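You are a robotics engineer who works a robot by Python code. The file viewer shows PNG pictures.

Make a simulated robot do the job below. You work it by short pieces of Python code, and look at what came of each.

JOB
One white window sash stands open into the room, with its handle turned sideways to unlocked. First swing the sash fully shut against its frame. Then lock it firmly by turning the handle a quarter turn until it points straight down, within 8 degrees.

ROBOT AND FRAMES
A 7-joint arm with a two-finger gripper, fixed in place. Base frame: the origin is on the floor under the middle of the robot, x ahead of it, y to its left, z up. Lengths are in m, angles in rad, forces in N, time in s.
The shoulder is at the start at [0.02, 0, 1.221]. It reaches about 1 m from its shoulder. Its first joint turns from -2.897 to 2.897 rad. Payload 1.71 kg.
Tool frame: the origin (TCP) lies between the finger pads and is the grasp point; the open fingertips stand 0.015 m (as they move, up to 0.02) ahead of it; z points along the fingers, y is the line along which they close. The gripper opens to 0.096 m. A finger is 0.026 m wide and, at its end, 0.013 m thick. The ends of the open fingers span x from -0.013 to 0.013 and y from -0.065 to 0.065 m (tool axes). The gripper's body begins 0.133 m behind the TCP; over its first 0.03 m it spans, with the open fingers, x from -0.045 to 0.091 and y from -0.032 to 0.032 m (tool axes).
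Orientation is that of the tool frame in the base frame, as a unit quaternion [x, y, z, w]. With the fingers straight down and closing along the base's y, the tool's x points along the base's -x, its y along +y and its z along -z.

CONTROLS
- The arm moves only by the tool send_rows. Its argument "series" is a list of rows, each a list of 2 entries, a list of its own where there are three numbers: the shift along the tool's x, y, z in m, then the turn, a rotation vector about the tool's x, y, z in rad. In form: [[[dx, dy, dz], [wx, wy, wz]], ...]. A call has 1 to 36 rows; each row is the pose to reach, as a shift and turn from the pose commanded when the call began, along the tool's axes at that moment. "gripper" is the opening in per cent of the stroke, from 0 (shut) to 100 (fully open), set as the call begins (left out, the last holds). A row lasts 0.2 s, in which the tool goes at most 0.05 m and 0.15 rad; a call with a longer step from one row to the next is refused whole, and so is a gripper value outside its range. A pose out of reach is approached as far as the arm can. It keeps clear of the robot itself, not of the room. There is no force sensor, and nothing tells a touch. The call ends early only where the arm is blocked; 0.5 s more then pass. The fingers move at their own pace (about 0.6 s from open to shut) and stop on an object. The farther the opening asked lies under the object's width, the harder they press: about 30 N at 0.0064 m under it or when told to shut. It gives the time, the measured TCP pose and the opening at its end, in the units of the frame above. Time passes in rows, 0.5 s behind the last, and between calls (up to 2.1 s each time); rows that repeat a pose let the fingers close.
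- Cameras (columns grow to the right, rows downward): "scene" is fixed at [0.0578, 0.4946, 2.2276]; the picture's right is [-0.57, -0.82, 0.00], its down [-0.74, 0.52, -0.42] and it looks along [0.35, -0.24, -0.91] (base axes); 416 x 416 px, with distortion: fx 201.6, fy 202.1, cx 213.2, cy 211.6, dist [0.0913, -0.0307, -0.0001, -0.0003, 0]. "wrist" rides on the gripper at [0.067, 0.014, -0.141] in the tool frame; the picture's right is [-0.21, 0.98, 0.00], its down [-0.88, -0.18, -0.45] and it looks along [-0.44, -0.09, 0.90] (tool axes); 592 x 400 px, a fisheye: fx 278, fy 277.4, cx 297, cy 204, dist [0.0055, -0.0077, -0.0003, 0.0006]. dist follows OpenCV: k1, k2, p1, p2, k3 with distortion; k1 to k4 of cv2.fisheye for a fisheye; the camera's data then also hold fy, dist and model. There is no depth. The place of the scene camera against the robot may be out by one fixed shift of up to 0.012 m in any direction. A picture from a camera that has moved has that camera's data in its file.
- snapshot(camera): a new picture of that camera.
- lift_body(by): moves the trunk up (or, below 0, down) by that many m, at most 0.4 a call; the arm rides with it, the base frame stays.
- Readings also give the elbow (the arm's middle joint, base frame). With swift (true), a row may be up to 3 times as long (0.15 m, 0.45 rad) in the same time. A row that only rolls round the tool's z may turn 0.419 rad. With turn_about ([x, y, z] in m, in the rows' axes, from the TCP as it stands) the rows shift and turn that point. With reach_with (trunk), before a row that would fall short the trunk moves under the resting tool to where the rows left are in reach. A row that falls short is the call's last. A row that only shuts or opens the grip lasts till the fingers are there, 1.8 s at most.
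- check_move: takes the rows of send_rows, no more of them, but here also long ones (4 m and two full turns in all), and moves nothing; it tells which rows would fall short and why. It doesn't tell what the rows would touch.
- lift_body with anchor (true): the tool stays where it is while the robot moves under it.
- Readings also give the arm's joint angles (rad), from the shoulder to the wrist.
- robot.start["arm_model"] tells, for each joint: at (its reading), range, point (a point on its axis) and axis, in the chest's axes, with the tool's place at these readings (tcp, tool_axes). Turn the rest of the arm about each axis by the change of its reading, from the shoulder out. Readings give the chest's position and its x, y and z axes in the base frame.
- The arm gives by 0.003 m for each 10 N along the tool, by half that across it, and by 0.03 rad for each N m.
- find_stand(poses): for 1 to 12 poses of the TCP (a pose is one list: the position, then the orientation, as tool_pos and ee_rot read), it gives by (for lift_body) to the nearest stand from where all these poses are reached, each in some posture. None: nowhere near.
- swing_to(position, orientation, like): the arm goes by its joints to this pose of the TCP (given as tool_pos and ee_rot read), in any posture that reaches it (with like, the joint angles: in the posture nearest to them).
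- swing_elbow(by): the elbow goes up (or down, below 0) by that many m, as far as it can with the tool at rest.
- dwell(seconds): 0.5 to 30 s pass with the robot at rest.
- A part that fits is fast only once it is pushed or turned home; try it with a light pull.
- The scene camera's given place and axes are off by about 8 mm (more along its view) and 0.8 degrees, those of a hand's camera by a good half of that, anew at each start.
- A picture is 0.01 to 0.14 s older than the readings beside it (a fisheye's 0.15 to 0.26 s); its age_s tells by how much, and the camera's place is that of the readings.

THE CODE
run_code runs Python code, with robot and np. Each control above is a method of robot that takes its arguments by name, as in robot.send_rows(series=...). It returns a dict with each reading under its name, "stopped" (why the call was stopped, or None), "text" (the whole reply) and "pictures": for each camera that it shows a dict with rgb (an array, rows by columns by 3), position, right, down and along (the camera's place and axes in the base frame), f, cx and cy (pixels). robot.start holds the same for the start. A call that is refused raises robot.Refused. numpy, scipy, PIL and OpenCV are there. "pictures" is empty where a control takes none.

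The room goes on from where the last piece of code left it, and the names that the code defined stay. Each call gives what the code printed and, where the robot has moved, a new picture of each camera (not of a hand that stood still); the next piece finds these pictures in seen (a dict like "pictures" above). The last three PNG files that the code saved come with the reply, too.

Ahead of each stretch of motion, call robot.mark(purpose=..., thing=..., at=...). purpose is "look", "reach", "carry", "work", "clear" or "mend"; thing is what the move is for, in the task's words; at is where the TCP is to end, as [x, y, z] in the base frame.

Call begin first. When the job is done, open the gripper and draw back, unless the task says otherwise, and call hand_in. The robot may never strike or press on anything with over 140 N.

Request:
begin()

```text
The code runs in /workdir/runs/start0.
time_s: 0.0
tool_pos: [0.3211, 0.0209, 1.2468]
ee_rot: [0.0, 1.0, -0.001, 0.0]
grip_width: 0.096
joint angles: [-0.188, -0.204, -0.098, 2.229, -0.024, 1.101, 0.105]
elbow: [-0.0245, -0.0112, 1.624]
trunk travel left (down, up): [-0.3, 0.086]
chest position: [0.02, 0.0002, 1.2203]
chest axes: [[0.9999, 0.0, -0.0165], [0.0, 1.0, 0.0], [0.0165, 0.0, 0.9999]]
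at 0 s; pictures: scene, wrist
```

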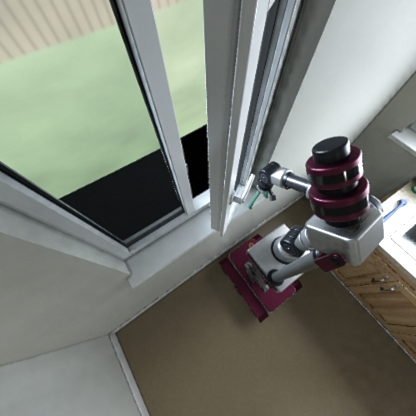

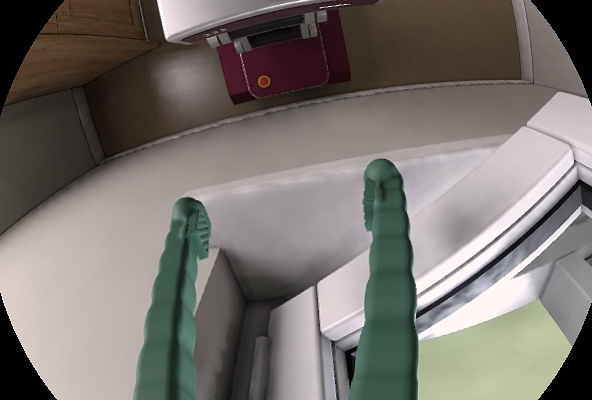

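```python
from PIL import Image
import cv2, json
s=robot.start
print({k:v for k,v in s.items() if k not in('pictures','text')})
for k,p in s['pictures'].items():
    print(k,{a:b for a,b in p.items() if a!='rgb'})
im=Image.fromarray(s['pictures']['scene']['rgb'])
im.resize((1248,1248),Image.LANCZOS).save('scene.png')
im.crop((170,100,330,260)).resize((1280,1280),Image.BICUBIC).save('crop.png')
Image.fromarray(s['pictures']['wrist']['rgb']).resize((1184,800),Image.LANCZOS).save('wrist.png')
```

```text
{'stopped': None, 'time_s': 0.0, 'tool_pos': [0.3211, 0.0209, 1.2468], 'ee_rot': [0.0, 1.0, -0.001, 0.0], 'grip_width': 0.096, 'joint angles': [-0.188, -0.204, -0.098, 2.229, -0.024, 1.101, 0.105], 'elbow': [-0.0245, -0.0112, 1.624], 'trunk travel left (down, up)': [-0.3, 0.086], 'chest position': [0.02, 0.0002, 1.2203], 'chest axes': [[0.9999, 0.0, -0.0165], [0.0, 1.0, 0.0], [0.0165, 0.0, 0.9999]], 'arm_model': {'at': [-0.18832, -0.20438, -0.09704, 2.22791, -0.02478, 1.10165, 0.1042], 'range': [[-2.86234, 2.86234], [-1.46608, 2.05949], [-2.56563, 2.56563], [0.03491, 2.56563], [-2.86234, 2.86234], [-2.00713, 2.00713], [-3.00197, 3.00197]], 'point': [[0.0027, 0.0, -0.1689], [-0.0001, 0.0, 0.0005], [-0.0261, -0.0046, 0.1183], [-0.0494, -0.012, 0.4017], [0.0642, -0.0011, 0.3908], [0.271, 0.0201, 0.2937], [0.2732, 0.02, 0.2237]], 'axis': [[0.0165, 0.0, -0.9999], [-0.1873, 0.9823, -0.0031], [-0.2154, -0.038, 0.9758], [-0.0934, 0.9955, 0.0182], [0.9012, 0.0923, -0.4235], [-0.1039, 0.9946, -0.0044], [0.0321, -0.001, -0.9995]], 'slides': [False, False, False, False, False, False, False], 'tcp': [0.2792, 0.0198, 0.0368], 'tool_axes': [[-0.9995, 0.0, -0.0321], [0.0001, 1.0, -0.001], [0.0321, -0.001, -0.9995]]}}
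scene {'position': array([0.0578, 0.4946, 2.2276]), 'right': array([-0.5731, -0.8195,  0.    ]), 'down': array([-0.7421,  0.5191, -0.4241]), 'along': array([ 0.3475, -0.243 , -0.9056]), 'f': 201.6, 'cx': 213.2, 'cy': 211.6, 'fy': 202.1, 'dist': array([ 0.0913, -0.0307, -0.0001, -0.0003,  0.    ]), 'model': 'radial', 'age_s': 0.09}
wrist {'position': array([0.2544, 0.0343, 1.3876]), 'right': array([ 0.2062,  0.9785, -0.0015]), 'down': array([ 0.8769, -0.184 ,  0.4442]), 'along': array([ 0.4343, -0.093 , -0.8959]), 'f': 278.0, 'cx': 297.0, 'cy': 204.0, 'fy': 277.4, 'dist': array([ 0.0055, -0.0077, -0.0003,  0.0006]), 'model': 'fisheye', 'age_s': 0.173}
at 0 s; pictures: scene.png, crop.png, wrist.png
```

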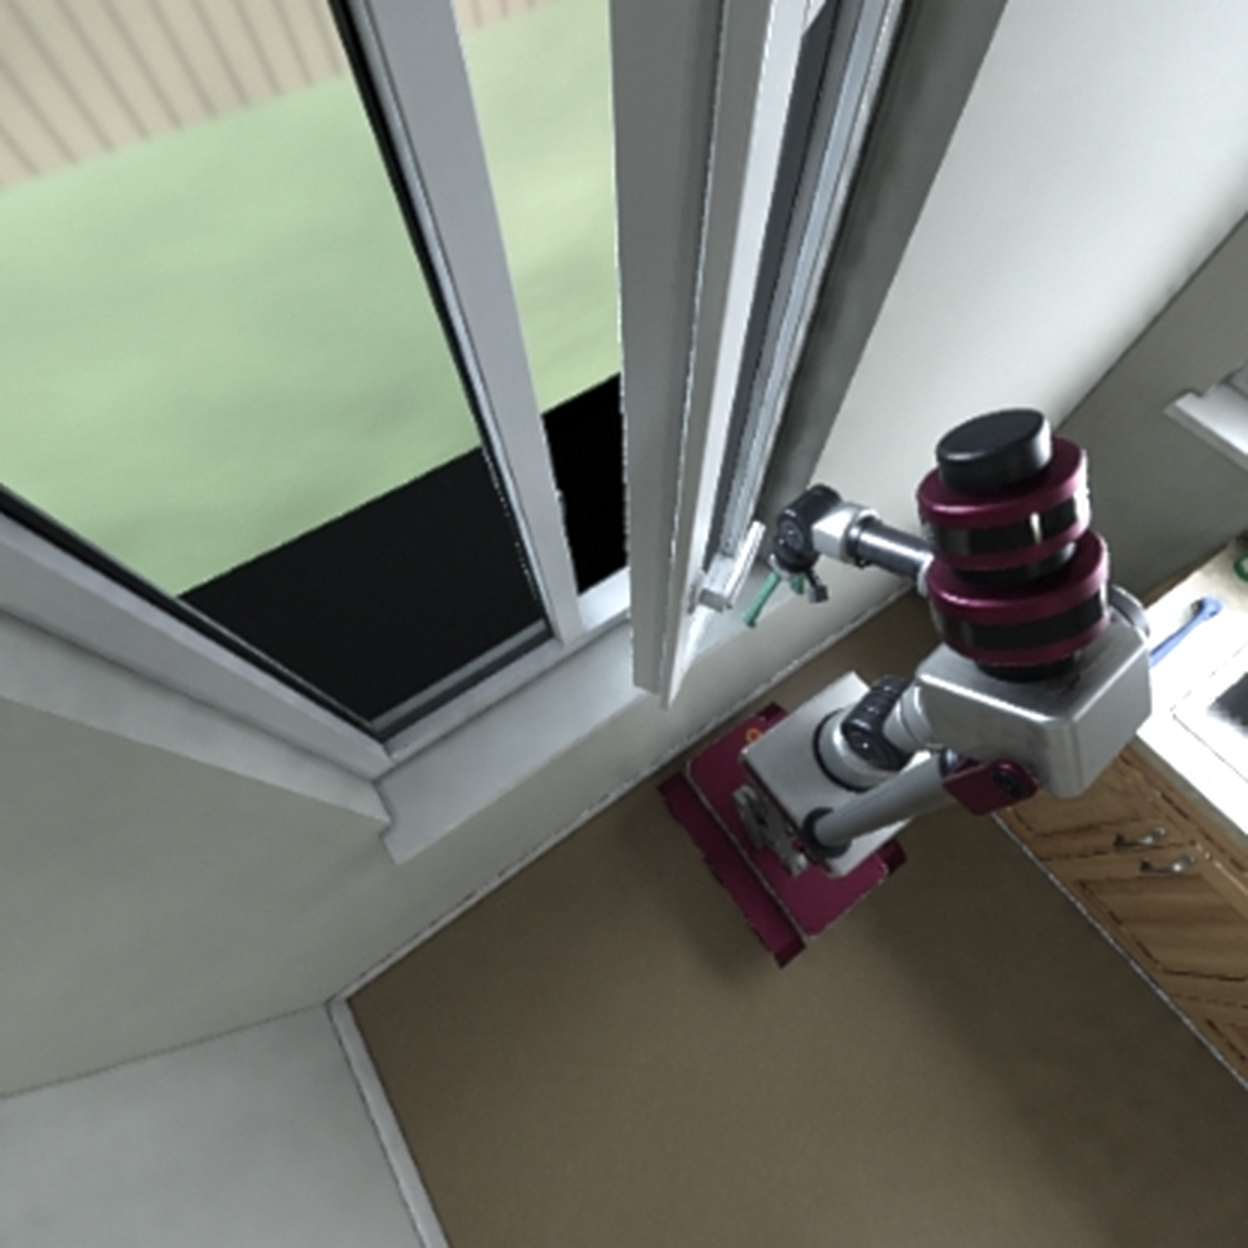

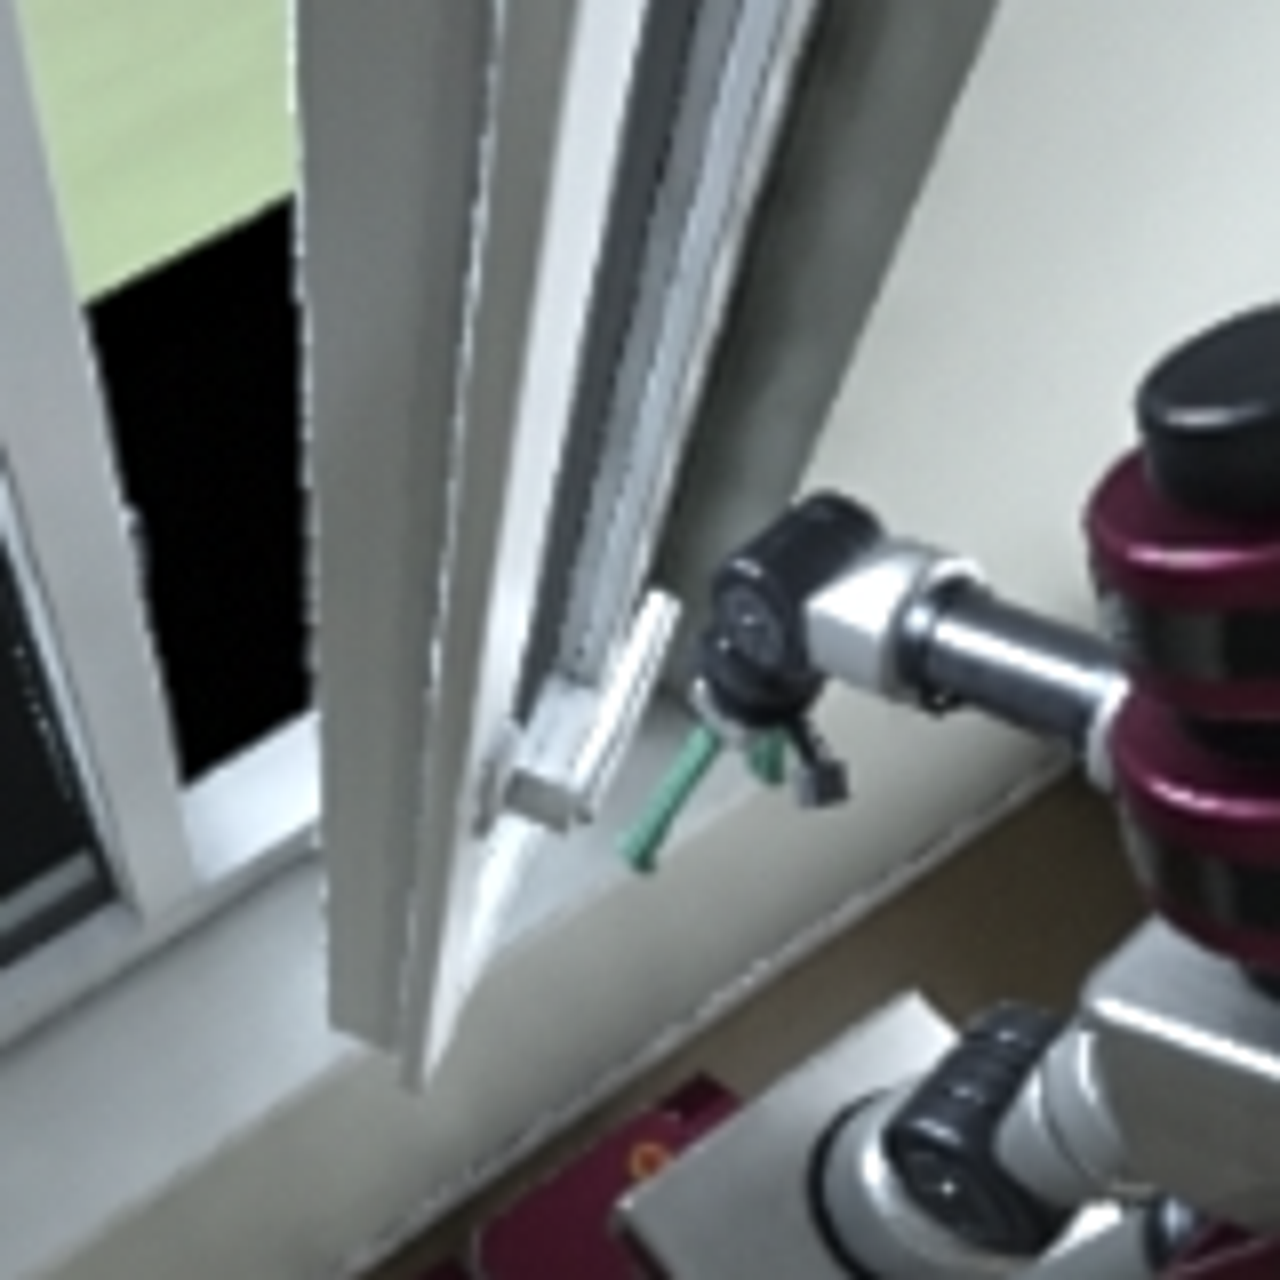

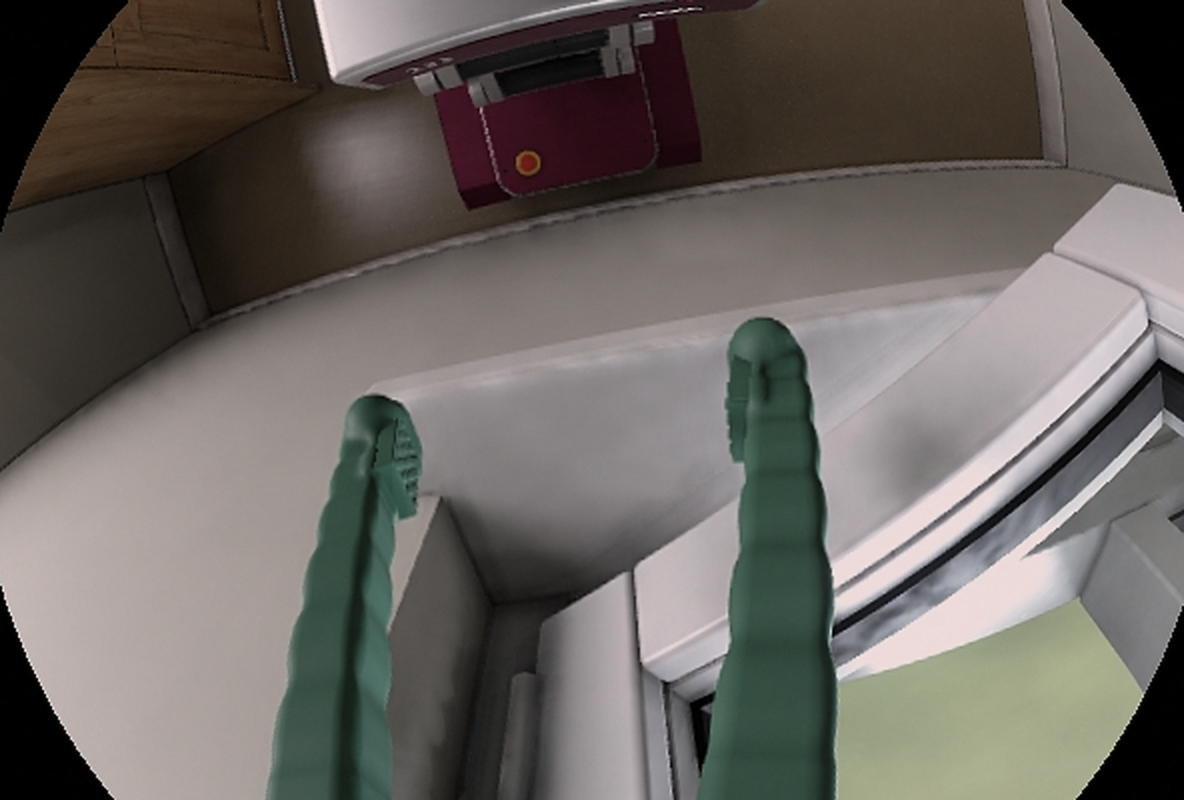

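```python
from scipy.spatial.transform import Rotation as Rot
from scipy.optimize import least_squares
np.set_printoptions(precision=4,suppress=True)
def Kof(c): return np.array([[c['f'],0,c['cx']],[0,c['fy'],c['cy']],[0,0,1.]])
def Rof(c):
    M=np.array([c['right'],c['down'],c['along']],float); U,_,V=np.linalg.svd(M); return U@V
def ray(c,u,v):
    p=np.array([[[u,v]]],float)
    if c['model']=='fisheye':
        x=(u-c['cx'])/c['f']; y=(v-c['cy'])/c['fy']; td=np.hypot(x,y); k=c['dist']; t=td
        for i in range(20): t=td/(1+k[0]*t**2+k[1]*t**4+k[2]*t**6+k[3]*t**8)
        d=np.array([np.sin(t)*x/td,np.sin(t)*y/td,np.cos(t)])
    else:
        q=cv2.undistortPointsIter(p,Kof(c),np.array(c['dist']),None,None,(3,100,1e-9))[0,0]; d=np.array([q[0],q[1],1])
    d=Rof(c).T@d
    return np.array(c['position']),d/np.linalg.norm(d)
def proj(c,P):
    P=np.atleast_2d(P); q=(P-c['position'])@Rof(c).T
    k=c['dist']
    if c['model']=='fisheye':
        r=np.hypot(q[:,0],q[:,1]); t=np.arctan2(r,q[:,2]); td=t*(1+k[0]*t**2+k[1]*t**4+k[2]*t**6+k[3]*t**8)
        x=q[:,0]/r*td; y=q[:,1]/r*td
    else:
        a=q[:,0]/q[:,2]; b=q[:,1]/q[:,2]; r2=a*a+b*b; f=1+k[0]*r2+k[1]*r2**2+k[4]*r2**3
        x=a*f+2*k[2]*a*b+k[3]*(r2+2*a*a); y=b*f+k[2]*(r2+2*b*b)+2*k[3]*a*b
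    return np.c_[x*c['f']+c['cx'],y*c['fy']+c['cy']]
def tri(*rs):
    A=np.zeros((3,3));b=np.zeros(3)
    for o,d in rs:
        M=np.eye(3)-np.outer(d,d);A+=M;b+=M@o
    P=np.linalg.solve(A,b)
    return P,[round(float(np.linalg.norm(np.cross(P-o,d))),4) for o,d in rs]
def onpl(r,ax,val):
    o,d=r; return o+d*(val-o[ax])/d[ax]
S0=s['pictures']['scene'];W0=s['pictures']['wrist']
def sc(u,v): return ray(S0,170+u/8-.5,100+v/8-.5)
def s3(u,v): return ray(S0,u/3-.5,v/3-.5)
def w2(u,v,c=None): return ray(c or W0,u/2-.5,v/2-.5)
print('sash corner',tri(sc(425,1090),w2(1115,185)))
print('room corner',tri(s3(348,997),w2(1043,160)))
print('floor',[onpl(s3(*p),2,0) for p in[(348,997),(600,826),(880,615)]])
print('floor w',[onpl(w2(*p),2,0) for p in[(1043,160),(700,186),(400,258),(212,315)]])
print('fingertip',proj(S0,[[.3211,.0209+.055,1.232],[.3211,.0209-.055,1.232]]), (170+640/8-.5,100+860/8-.5))
print(tri(sc(640,860),w2(765,335)))
# average several pictures
imgs=[robot.snapshot(camera='scene')['pictures']['scene']['rgb'].astype(float) for i in range(8)]
print(np.std(imgs,axis=0).mean())
avg=np.mean(imgs,axis=0).astype(np.uint8)
Image.fromarray(avg).crop((200,160,280,240)).resize((1280,1280),Image.BICUBIC).save('crop.png')
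```

```text
sash corner (array([0.2926, 0.2612, 1.2105]), [0.0118, 0.0118])
room corner (array([0.3911, 1.2974, 0.0998]), [0.0188, 0.0188])
floor [array([0.4266, 1.339 , 0.    ]), array([0.3928, 0.4369, 0.    ]), array([ 0.4322, -0.957 ,  0.    ])]
floor w [array([0.3816, 1.3888, 0.    ]), array([0.3804, 0.2691, 0.    ]), array([ 0.3918, -0.5164,  0.    ]), array([ 0.3714, -1.1906, -0.    ])]
fingertip [[248.6883 213.3535]
 [264.2375 202.97  ]] (249.5, 207.0)
(array([0.3226, 0.0657, 1.2606]), [0.0169, 0.0169])
0.7202780323654362
at 0 s; pictures: crop.png
```

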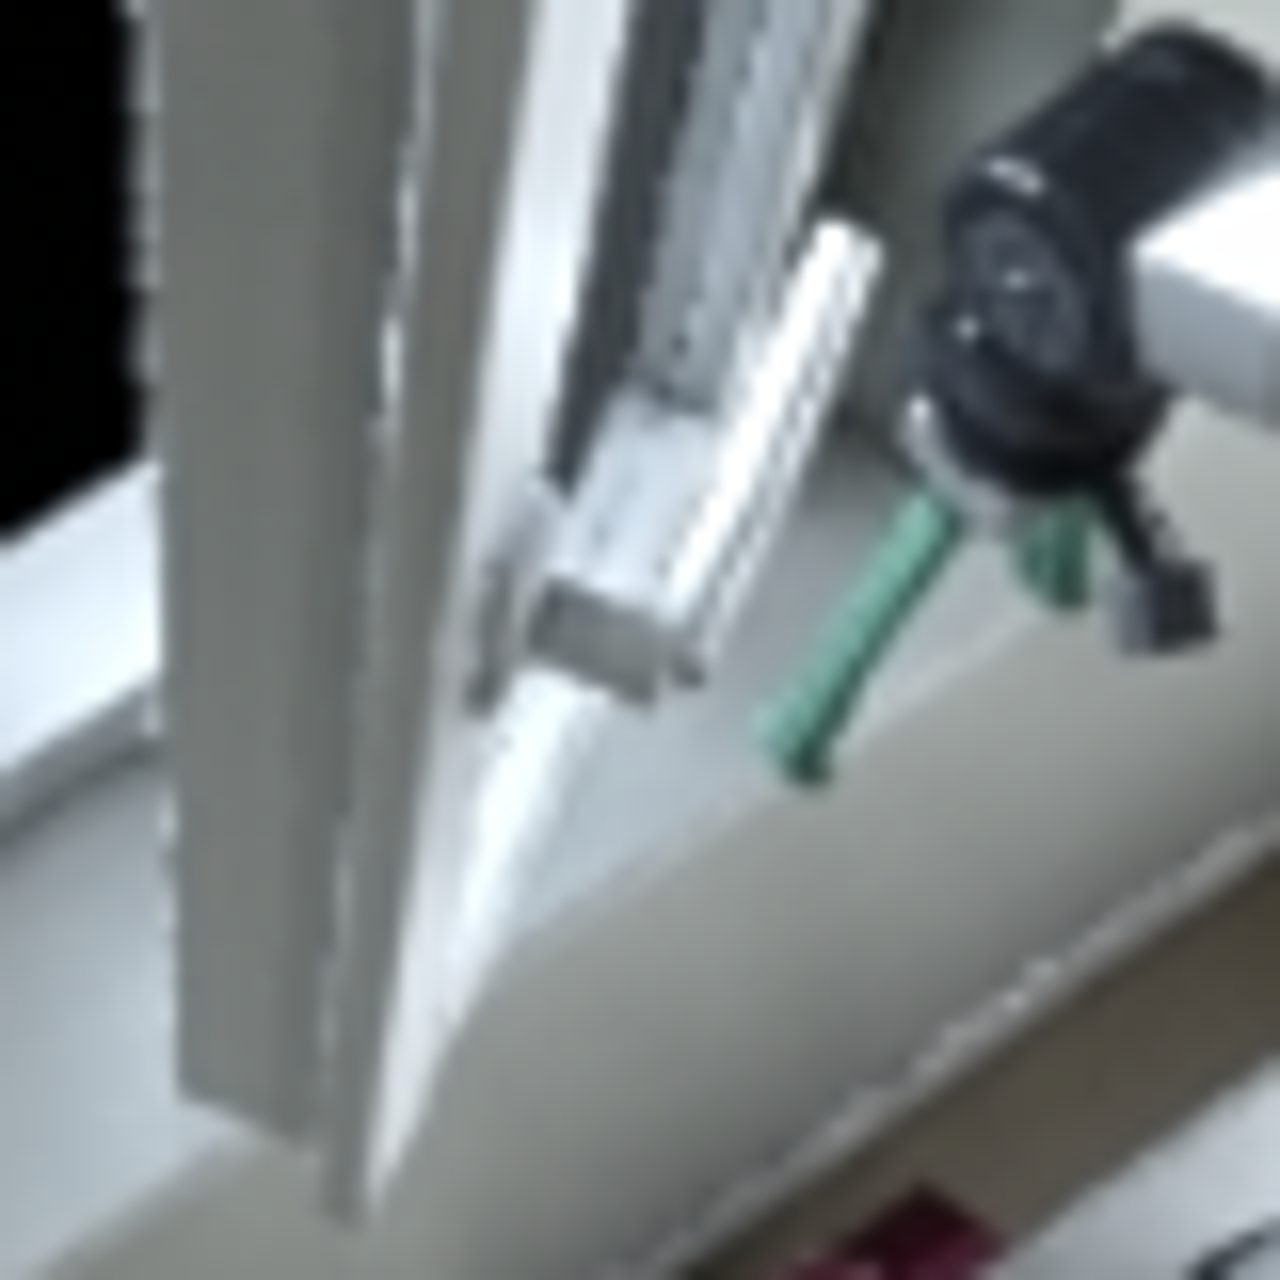

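```python
AM=s['arm_model']
def fk(q,chest_p,chest_ax):
    pts=[np.array(p,float) for p in AM['point']];ax=[np.array(a,float)/np.linalg.norm(a) for a in AM['axis']]
    R=np.eye(3);t=np.zeros(3);P=[];A=[]
    for i in range(7):
        P.append(R@pts[i]+t);A.append(R@ax[i])
        Ri=Rot.from_rotvec(ax[i]*(q[i]-AM['at'][i])).as_matrix()
        t=t+R@(pts[i]-Ri@pts[i]);R=R@Ri
    C=np.array(chest_ax).T
    tcp=R@np.array(AM['tcp'])+t; TR=R@np.array(AM['tool_axes']).T
    return np.array(P)@C.T+chest_p,np.array(A)@C.T,C@tcp+chest_p,C@TR
P,A,tcp,TR=fk(s['joint angles'],np.array(s['chest position']),s['chest axes'])
print(P,tcp,TR)
print(proj(S0,P),proj(S0,W0['position']))
def zoom(rgb,box,k,name,marks=(),step=10,gain=1.0):
    x0,y0,x1,y1=box
    im=np.array(Image.fromarray(np.clip(rgb.astype(float)*gain,0,255).astype(np.uint8)).crop(box).resize(((x1-x0)*k,(y1-y0)*k),Image.BICUBIC))
    for x in range(-(-x0//step)*step,x1,step):
        X=int((x-x0+.5)*k);cv2.line(im,(X,0),(X,8),(255,255,0),1);cv2.putText(im,str(x),(X-12,22),0,.4,(255,0,0),1)
    for y in range(-(-y0//step)*step,y1,step):
        Y=int((y-y0+.5)*k);cv2.line(im,(0,Y),(8,Y),(255,255,0),1);cv2.putText(im,str(y),(10,Y+4),0,.4,(255,0,0),1)
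    for m in marks:
        m=np.atleast_2d(m);pp=((m-[x0,y0]+.5)*k).astype(np.int32)
        if len(pp)==1: cv2.circle(im,tuple(int(a) for a in pp[0]),4,(255,0,0),1)
        else: cv2.polylines(im,[pp],False,(255,0,0),1,cv2.LINE_AA)
    Image.fromarray(im).save(name)
wavg=np.mean([robot.snapshot(camera='wrist')['pictures']['wrist']['rgb'].astype(float) for i in range(8)],axis=0).astype(np.uint8)
zoom(wavg,(380,70,592,400),4,'w1.png',step=20)
zoom(wavg,(160,170,420,400),5,'w2.png',step=20,gain=1.3)
zoom(avg,(100,130,260,300),8,'s1.png')
```

```text
[[ 0.0199  0.0002  1.0514]
 [ 0.0199  0.0002  1.2208]
 [-0.0041 -0.0044  1.339 ]
 [-0.0226 -0.0118  1.6228]
 [ 0.0908 -0.001   1.6098]
 [ 0.2958  0.0199  1.509 ]
 [ 0.2968  0.0199  1.439 ]] [0.2996 0.0198 1.252 ] [[-0.9999  0.0025  0.0147]
 [ 0.0024  1.     -0.0002]
 [-0.0147 -0.0002 -0.9999]]
[[287.7548 258.9277]
 [299.1664 251.6656]
 [314.4561 249.0052]
 [363.375  229.0017]
 [328.9693 205.6684]
 [273.7432 183.1635]
 [269.2923 191.6584]] [[270.2701 205.4126]]
at 0 s; pictures: w1.png, w2.png, s1.png
```

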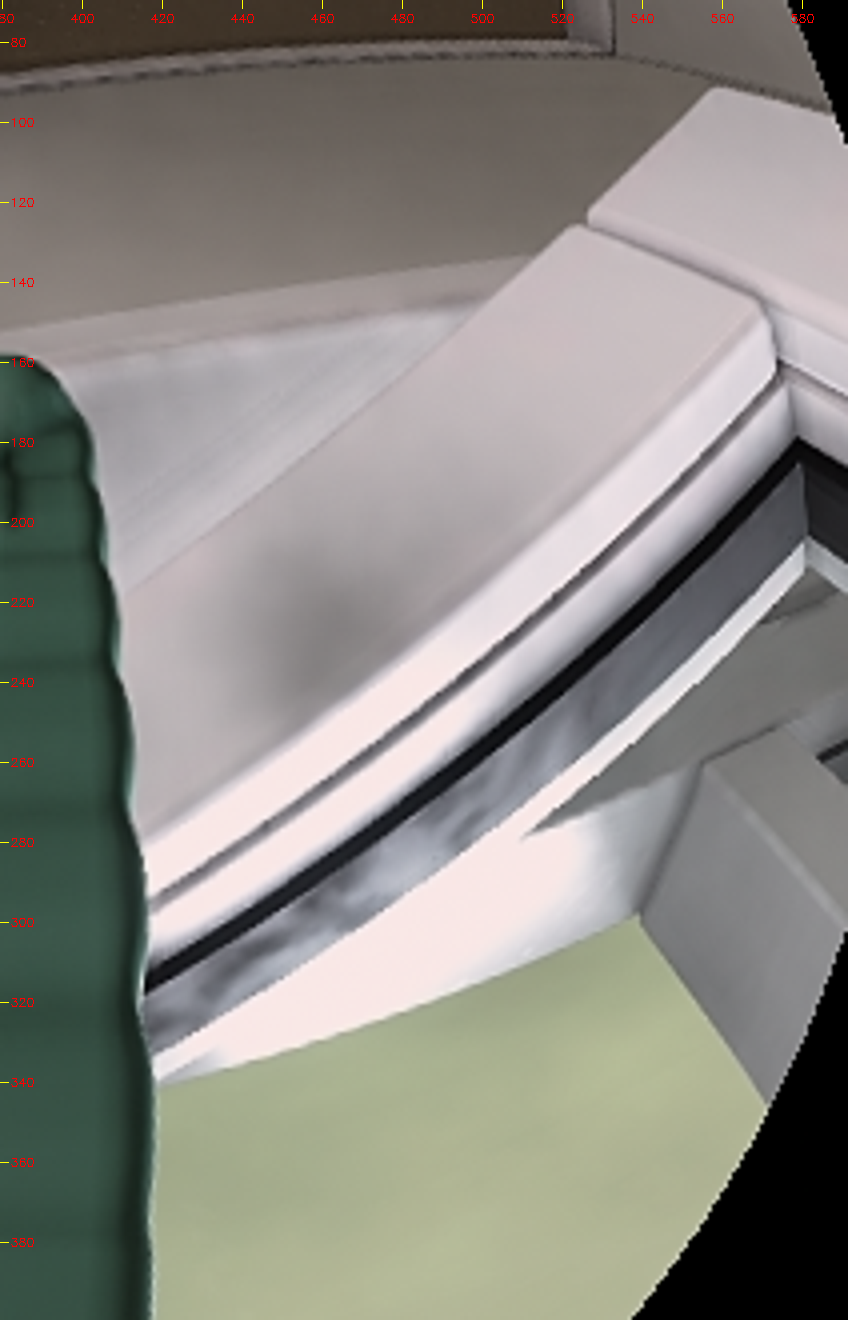

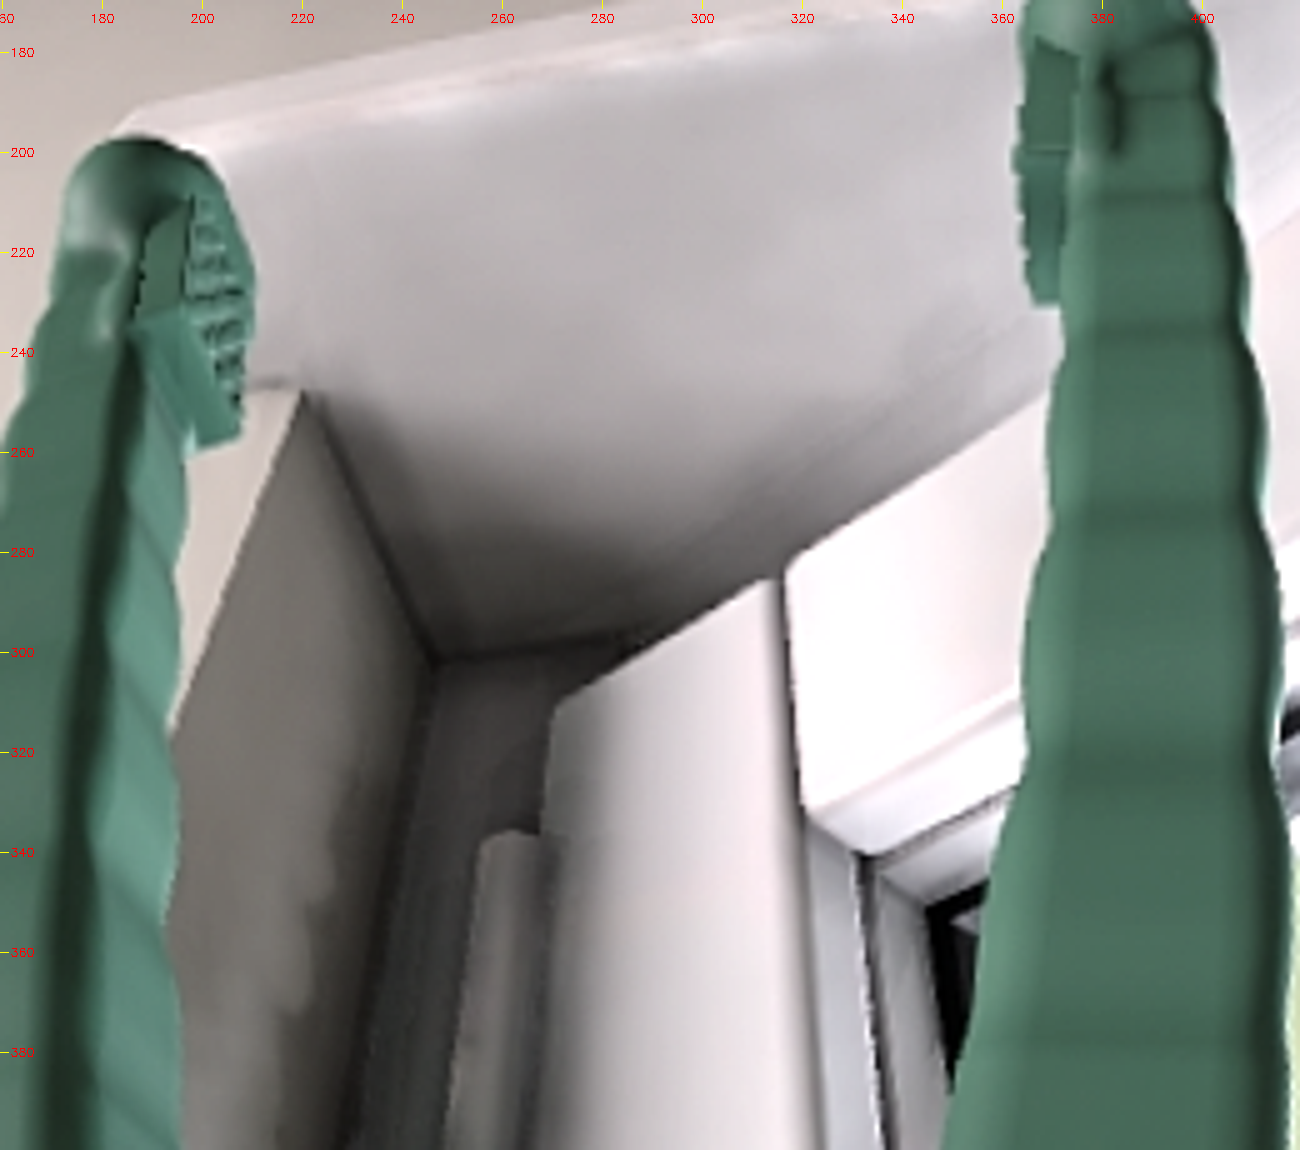

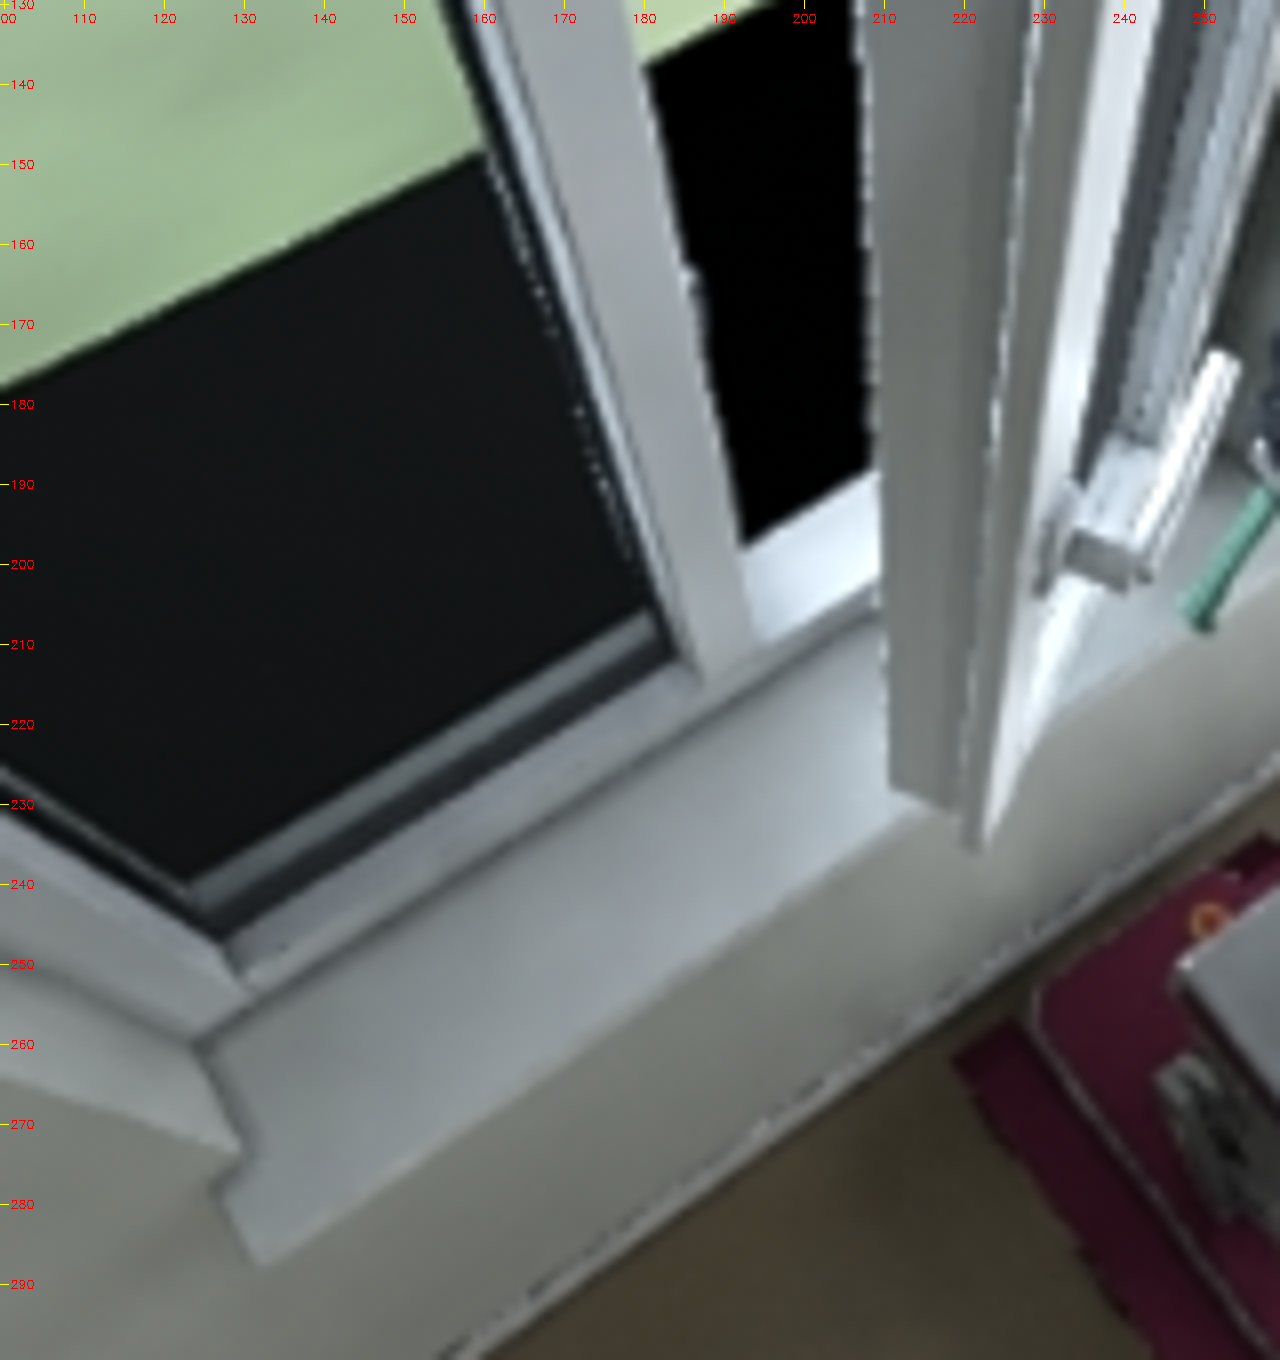

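```python
def corr(c,d):
    c2=dict(c);R=Rof(c)@Rot.from_rotvec(d[3:6]).as_matrix().T
    c2['position']=np.array(c['position'])+d[:3];c2['right'],c2['down'],c2['along']=R
    return c2
def edge_pts(rgb,p0,p1,n=12,w=2.5,sign=0):
    g=cv2.GaussianBlur(rgb.astype(np.float32).mean(2),(0,0),.6)
    from scipy.ndimage import map_coordinates
    p0=np.array(p0,float);p1=np.array(p1,float);t=(p1-p0)/np.linalg.norm(p1-p0);nn=np.array([-t[1],t[0]])
    out=[];ss=np.arange(-w,w+.01,.05)
    for a in np.linspace(0,1,n):
        c=p0+a*(p1-p0)
        pr=np.mean([map_coordinates(g,[(c[1]+b*t[1])+ss*nn[1],(c[0]+b*t[0])+ss*nn[0]],order=3,mode='nearest') for b in(-2,-1,0,1,2)],axis=0)
        d=np.gradient(pr);d=np.abs(d) if sign==0 else d*sign
        out.append(c+nn*ss[np.argmax(d)])
    return np.array(out)
LS={'sashL':edge_pts(avg,(203,5),(210.5,222)),
    'mulR':edge_pts(avg,(152,5),(192,196)),
    'revR':edge_pts(avg,(333,5),(272,155)),
    'sillF':edge_pts(avg,(135,286),(208,235)),
    'sashR':edge_pts(avg,(256,5),(230,180),w=3),
    }
zoom(avg,(100,0,360,300),4,'s1.png',marks=[p for v in LS.values() for p in v],step=20)
for k,v in LS.items():
    D=np.array([ray(S0,*p)[1] for p in v]);n=np.linalg.svd(D)[2][-1];print(k,n,np.abs(D@n).max())
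LW={'railB1':[(317,283),(340,267.5),(365,249.5),(412,217),(450,188),(490,155),(520,127)],
    'sill':[(190,189.5),(230,179.7),(280,169),(380,151),(440,141),(505,134)],
    'frameOut':[(420,340),(480,323),(538,298)]}
for k,v in LW.items():
    D=np.array([ray(W0,*p)[1] for p in v]);n=np.linalg.svd(D)[2][-1];t=np.cross(n,[0,0,1]);print(k,n,np.abs(D@n).max(),np.degrees(np.arctan(t[0]/t[1])))
```

```text
sashL [-0.5435 -0.8394 -0.0023] 0.0032472531298232826
mulR [ 0.3769  0.9262 -0.0082] 0.002093466901286588
revR [0.8534 0.5212 0.0105] 0.0003743038746887237
sillF [0.9615 0.0286 0.2732] 0.0017371348850943377
sashR [-0.6929 -0.721  -0.0056] 0.00046525225798707266
railB1 [0.6949 0.3963 0.6   ] 0.0033517324685162545 -29.697096368027513
sill [ 0.9502 -0.0035  0.3116] 0.0028145450821323863 0.2134548600890591
frameOut [-0.5229  0.009  -0.8523] 0.0028623881557804497 0.9843490290776487
at 0 s; pictures: s1.png
```

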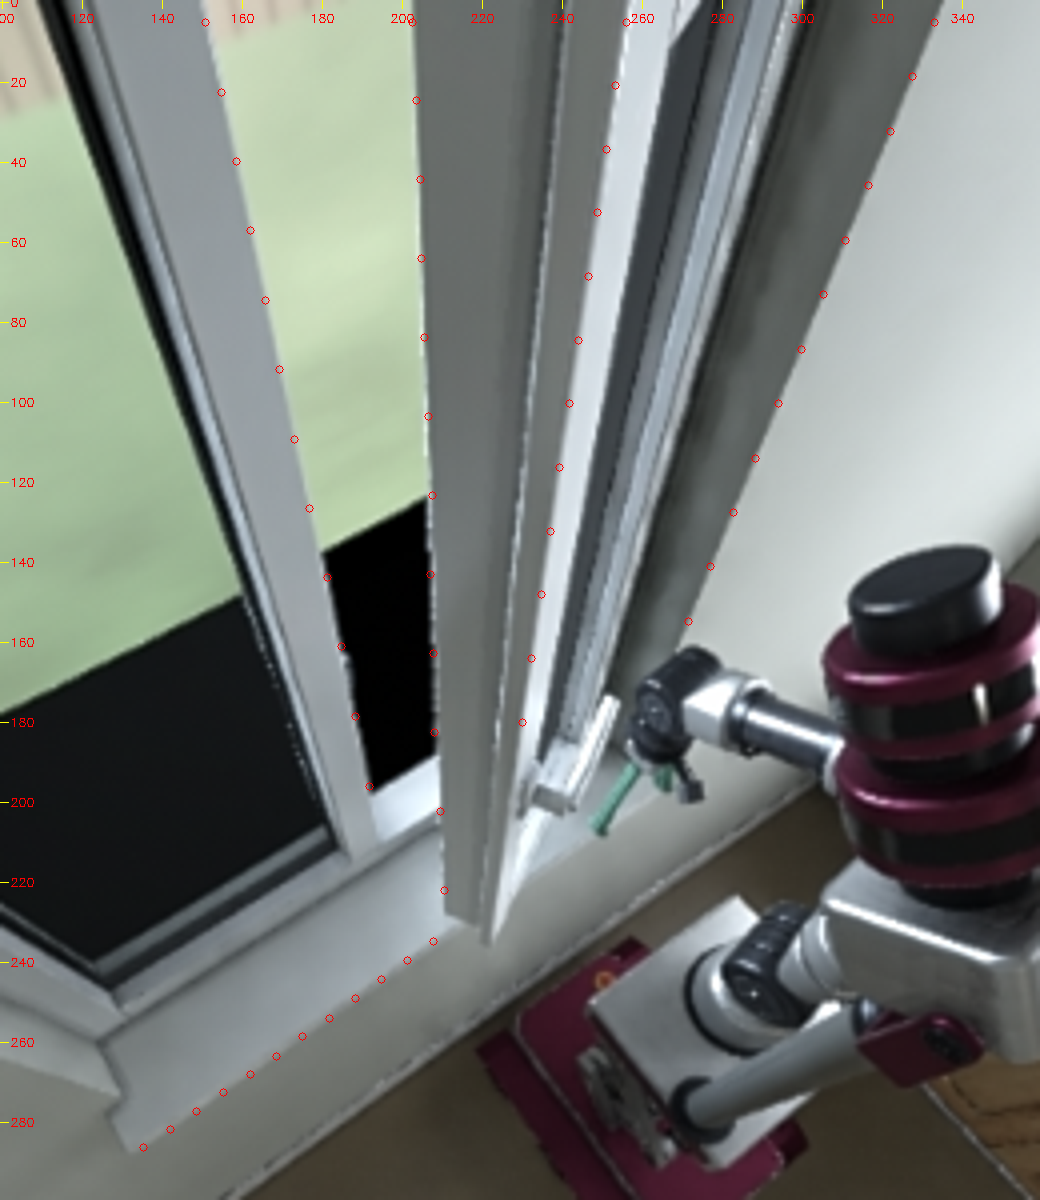

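```python
names=dict(cx=.51,cy=-.12,cz=1.19,W=.45,phi=.52,xw=.39,yr=-.16,zs=1.15,xf=.52,ym=.3,xb=.6,zf=1.2,xs=.36,ex=.15,ey=-.08,ez=.25,fx=.38,fy=1.35,th=.07,yaw=0.)
keys=list(names)
def lres(c,pts,P0,d):
    o=np.array(c['position']);n=np.cross(np.array(P0)-o,d);n/=np.linalg.norm(n)
    return [ray(c,*p)[1]@n*c['f'] for p in pts]
Z=np.array([0,0,1.])
def res(x):
    S=corr(S0,x[:6]);Wc=corr(W0,x[6:12]);g=dict(zip(keys,x[12:]));r=[]
    r+=list(x[:3]/.009)+list(x[3:6]/.010)+list(x[6:9]/.003)+list(x[9:12]/.006)
    u=np.array([-np.sin(g['phi']),np.cos(g['phi']),0]);n=np.array([np.cos(g['phi']),np.sin(g['phi']),0])
    C0=np.array([g['cx'],g['cy'],g['cz']]);C1=C0+g['W']*u
    def pt(c,P,uv,sg=1): r.extend((proj(c,np.array(P))[0]-uv)/sg)
    pt(Wc,C0,(270.5,311));pt(Wc,C1,(557,91));pt(S,C1,(222.5,236))
    r+=lres(Wc,LW['railB1'][::2],C0,u)
    r+=lres(S,LS['sashR'][::4],C1,Z)
    pt(Wc,[g['xw'],g['yr'],g['zs']],(220.5,247.5));pt(Wc,[g['xf'],g['yr'],g['zs']],(246.5,301.5))
    r+=lres(S,LS['revR'][::4],[g['xw'],g['yr'],0],Z)
    r+=lres(S,[(125,260),(186,220),(208,206)],[g['xf'],0,g['zs']],[0,1,0])
    r+=lres(S,[(130,273)],[g['xw'],0,g['zs']],[0,1,0])
    r+=lres(S,LS['sillF'][::4],[g['xs'],0,g['zs']],[0,1,0])
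    r+=list(np.array(lres(Wc,[(210,197),(280,182),(400,160),(490,146)],[g['xs'],0,g['zs']],[0,1,0]))/3)
    pt(Wc,[g['xb'],g['ym'],g['zf']],(538.5,298));pt(S,[g['xb'],g['ym'],g['zf']],(192.5,198),1.5)
    pt(Wc,[g['xf'],g['ym'],g['zf']],(556,260),2);pt(S,[g['xf'],g['ym'],g['zf']],(194,210),1.5)
    r+=lres(S,LS['mulR'][::4],[g['xb'],g['ym'],0],Z)
    r+=lres(Wc,LW['frameOut'],[g['xb'],0,g['zf']],[0,1,0])
    E=[g['ex'],g['ey'],g['ez']];pt(Wc,E,(263.5,81));pt(S,E,(250.3,244.3))
    F=[g['fx'],g['fy'],0];pt(Wc,F,(521.5,80));pt(S,F,(115.5,331.8))
    r.append((g['xw']-g['fx']-.014)/.006)
    pt(S,[.3211,.0209+.056,1.236],(249.5,207.9));pt(S,[.3211,.0209-.056,1.236],(266.4,196.5));pt(S,W0['position'],(272.3,197.8),2)
    r.append(g['th']-.07);r.append(g['yaw'])
    return np.array(r)
o=least_squares(res,np.r_[np.zeros(12),list(names.values())],loss='soft_l1')
G=dict(zip(keys,o.x[12:]));print(o.x[:12],o.cost);print({k:round(v,4) for k,v in G.items()});print(np.round(o.fun,1))
S1=corr(S0,o.x[:6]);W1=corr(W0,o.x[6:12])
phi=G['phi'];u=np.array([-np.sin(phi),np.cos(phi),0]);n=np.array([np.cos(phi),np.sin(phi),0]);C0=np.array([G['cx'],G['cy'],G['cz']])
def onsash(c,uv,off=0,C0=C0,n=n,u=u):
    o_,d=ray(c,*uv);t=(((C0-off*n)-o_)@n)/(d@n);P=o_+t*d;return P,np.array([(P-C0)@u,off,P[2]])
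for nm,uv in dict(roseTop=(232.5,189.5),roseBot=(229.5,204),neck0=(233,198.5)).items():
    for off in(0,.01):print(nm,onsash(S1,uv,off))
for z in(1.5,1.55,1.6,1.65):
    for uv in[(242.5,200),(252.5,174)]:
        P=onpl(ray(S1,*uv),2,z);print(z,P,(P-C0)@u,-(P-C0)@n)
```

```text
[-0.0037  0.0139 -0.0002  0.011   0.016  -0.009   0.0036  0.0002 -0.0004
 -0.0046 -0.0047  0.0012] 16.329228966605026
{'cx': np.float64(0.4738), 'cy': np.float64(-0.0404), 'cz': np.float64(1.1893), 'W': np.float64(0.3723), 'phi': np.float64(0.5262), 'xw': np.float64(0.4019), 'yr': np.float64(-0.0752), 'zs': np.float64(1.1625), 'xf': np.float64(0.4821), 'ym': np.float64(0.3025), 'xb': np.float64(0.5462), 'zf': np.float64(1.2132), 'xs': np.float64(0.3435), 'ex': np.float64(0.254), 'ey': np.float64(-0.105), 'ez': np.float64(0.2553), 'fx': np.float64(0.3915), 'fy': np.float64(1.3775), 'th': np.float64(0.07), 'yaw': np.float64(0.0)}
[-0.4  1.5 -0.   1.1  1.6 -0.9  1.2  0.1 -0.1 -0.8 -0.8  0.2 -0.  -0.
 -0.  -0.1 -0.  -0.3  0.4 -1.   0.4 -0.1  0.2  0.  -0.2  1.4  0.4 -0.7
  0.1 -0.5 -0.6 -0.6 -0.1  0.8  0.7  1.  -1.3 -1.4 -0.8  0.5  0.3  0.2
  0.3  0.1 -0.1 -0.2  1.6 -1.2  0.7  3.1 -0.8  0.   0.3  0.9 -0.7  0.8
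 -0.1  0.3  0.3  1.5  0.4 -0.4 -0.2 -0.   0.6 -0.6 -0.1 -0.9 -1.3 -0.1
 -0.6  0.5  0.   0. ]
roseTop (array([0.3097, 0.242 , 1.6041]), array([0.3266, 0.    , 1.6041]))
roseTop (array([0.2804, 0.2726, 1.6756]), array([0.3678, 0.01  , 1.6756]))
roseBot (array([0.3057, 0.2489, 1.5026]), array([0.3346, 0.    , 1.5026]))
roseBot (array([0.2768, 0.2787, 1.5857]), array([0.3749, 0.01  , 1.5857]))
neck0 (array([0.3279, 0.2108, 1.473 ]), array([0.2905, 0.    , 1.473 ]))
neck0 (array([0.2965, 0.2449, 1.5595]), array([0.3358, 0.01  , 1.5595]))
1.5 [0.2904 0.1944 1.5   ] 0.2951648278887038 0.040633455732536725
1.5 [0.3628 0.0819 1.5   ] 0.1614690549669955 0.03450948308656211
1.55 [0.2741 0.216  1.55  ] 0.3219962315744853 0.04383457617710007
1.55 [0.3416 0.1112 1.55  ] 0.19749088235945866 0.038131573485183756
1.6 [0.2579 0.2376 1.6   ] 0.34882763526026683 0.047035696621663486
1.6 [0.3204 0.1405 1.6   ] 0.23351270975192173 0.04175366388380544
1.65 [0.2416 0.2592 1.65  ] 0.37565903894604824 0.05023681706622682
1.65 [0.2991 0.1699 1.65  ] 0.26953453714438463 0.045375754282427
at 0 s; pictures: none, as the robot has not moved
```

```python
from scipy.spatial.transform import Slerp
cmdP=np.array(s['tool_pos']);cmdR=Rot.from_quat(s['ee_rot'])
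def rows_of(poses,P0=None,R0=None):
    P0=cmdP if P0 is None else P0;R0=cmdR if R0 is None else R0
    return [[[float(a) for a in R0.inv().apply(P-P0)],[float(a) for a in (R0.inv()*R).as_rotvec()]] for P,R in poses]
def un(phi): return np.array([-np.sin(phi),np.cos(phi),0]),np.array([np.cos(phi),np.sin(phi),0])
def toolR(phi,sg=-1,roll=0):
    u,n=un(phi);x=sg*u;return Rot.from_matrix(np.c_[x,np.cross(n,x),n])*Rot.from_rotvec([0,0,roll])
def sashP(phi,sv,off,z,C=C0):
    u,n=un(phi);P=C+sv*u-off*n;P[2]=z;return P
def seg(P0,R0,P1,R1,N,ease=True):
    sl=Slerp([0,1],Rot.concatenate([R0,R1]));t=np.arange(1,N+1)/N
    if ease: t=.5*t+.5*(3*t*t-2*t**3)
    return [(P0+(P1-P0)*a,sl(min(a,1))) for a in t]
def show(r): print({k:v for k,v in r.items() if k not in('pictures','text')})
for sg in(-1,1):
    pre=sashP(phi,.28,.15,1.58);Rp=toolR(phi,sg)
    path=seg(cmdP,cmdR,pre,Rp,12,False)+[(sashP(phi,.28,.045,1.58),Rp)]+[(sashP(a,.28,.045,1.58),toolR(a,sg)) for a in np.linspace(phi,0,5)[1:]]
    path+=[(sashP(0,.338-.058*np.cos(a),.045,1.58-.058*np.sin(a)),toolR(0,sg,a)) for a in np.linspace(0,np.pi/2,5)[1:]]
    print(sg,pre,robot.check_move(series=rows_of(path))['text'])
    print(robot.find_stand(poses=[[float(a) for a in list(P)+list(R.as_quat())] for P,R in path[11:]])['text'])
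```

```text
-1 [0.2034 0.1264 1.58  ] would fall short: row 7, 8, 9, 10, 11, 12, 13, 14, 15, 16, 17, 18, 19, 20, 21 (row 7: the arm would meet the robot's body; short by 0.016 m and 0.105 rad; another posture of the arm reaches the last pose; with reach_with the robot looks for a place from which the rows are in reach)
by: 0.0
1 [0.2034 0.1264 1.58  ] would fall short: row 12, 14, 15, 16, 17, 18, 19, 20, 21 (row 12: the arm would meet the robot's body; short by 0.008 m and 0.035 rad; another posture of the arm reaches the last pose; with reach_with the robot looks for a place from which the rows are in reach)
by: None
at 0 s; pictures: scene, wrist
```

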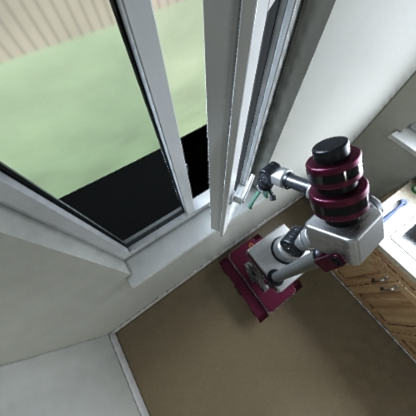

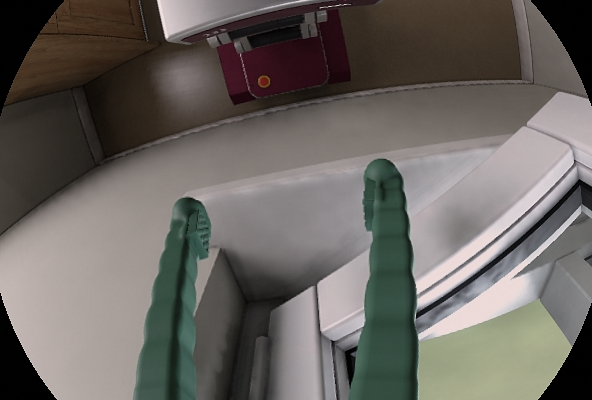

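```python
for nm,uv,zs in[('mastbase',(272,277),(0.95,1.0,1.05,1.1)),('masttop',(316,255),(1.4,1.5,1.6,1.7)),('headtop',(331,147),(1.7,1.8,1.85,1.9)),('box',(345,228),(1.6,1.7,1.8)),('j1',(288,246),(1.05,1.1))]:
    print(nm,[onpl(ray(S1,*uv),2,z) for z in zs])
zoom(avg,(220,120,400,330),6,'s1.png',gain=1.3)
```

```text
mastbase [array([-0.0353,  0.14  ,  0.95  ]), array([-0.0318,  0.1544,  1.    ]), array([-0.0283,  0.1688,  1.05  ]), array([-0.0248,  0.1833,  1.1   ])]
masttop [array([-0.0407,  0.0692,  1.4   ]), array([-0.0293,  0.1223,  1.5   ]), array([-0.0178,  0.1754,  1.6   ]), array([-0.0064,  0.2285,  1.7   ])]
headtop [array([ 0.2097, -0.068 ,  1.7   ]), array([0.1802, 0.0413, 1.8   ]), array([0.1655, 0.096 , 1.85  ]), array([0.1507, 0.1507, 1.9   ])]
box [array([-0.0094,  0.0372,  1.6   ]), array([0.0007, 0.1123, 1.7   ]), array([0.0109, 0.1875, 1.8   ])]
j1 [array([ 0.0462, -0.0252,  1.05  ]), array([ 0.0465, -0.0025,  1.1   ])]
at 0 s; pictures: s1.png
```

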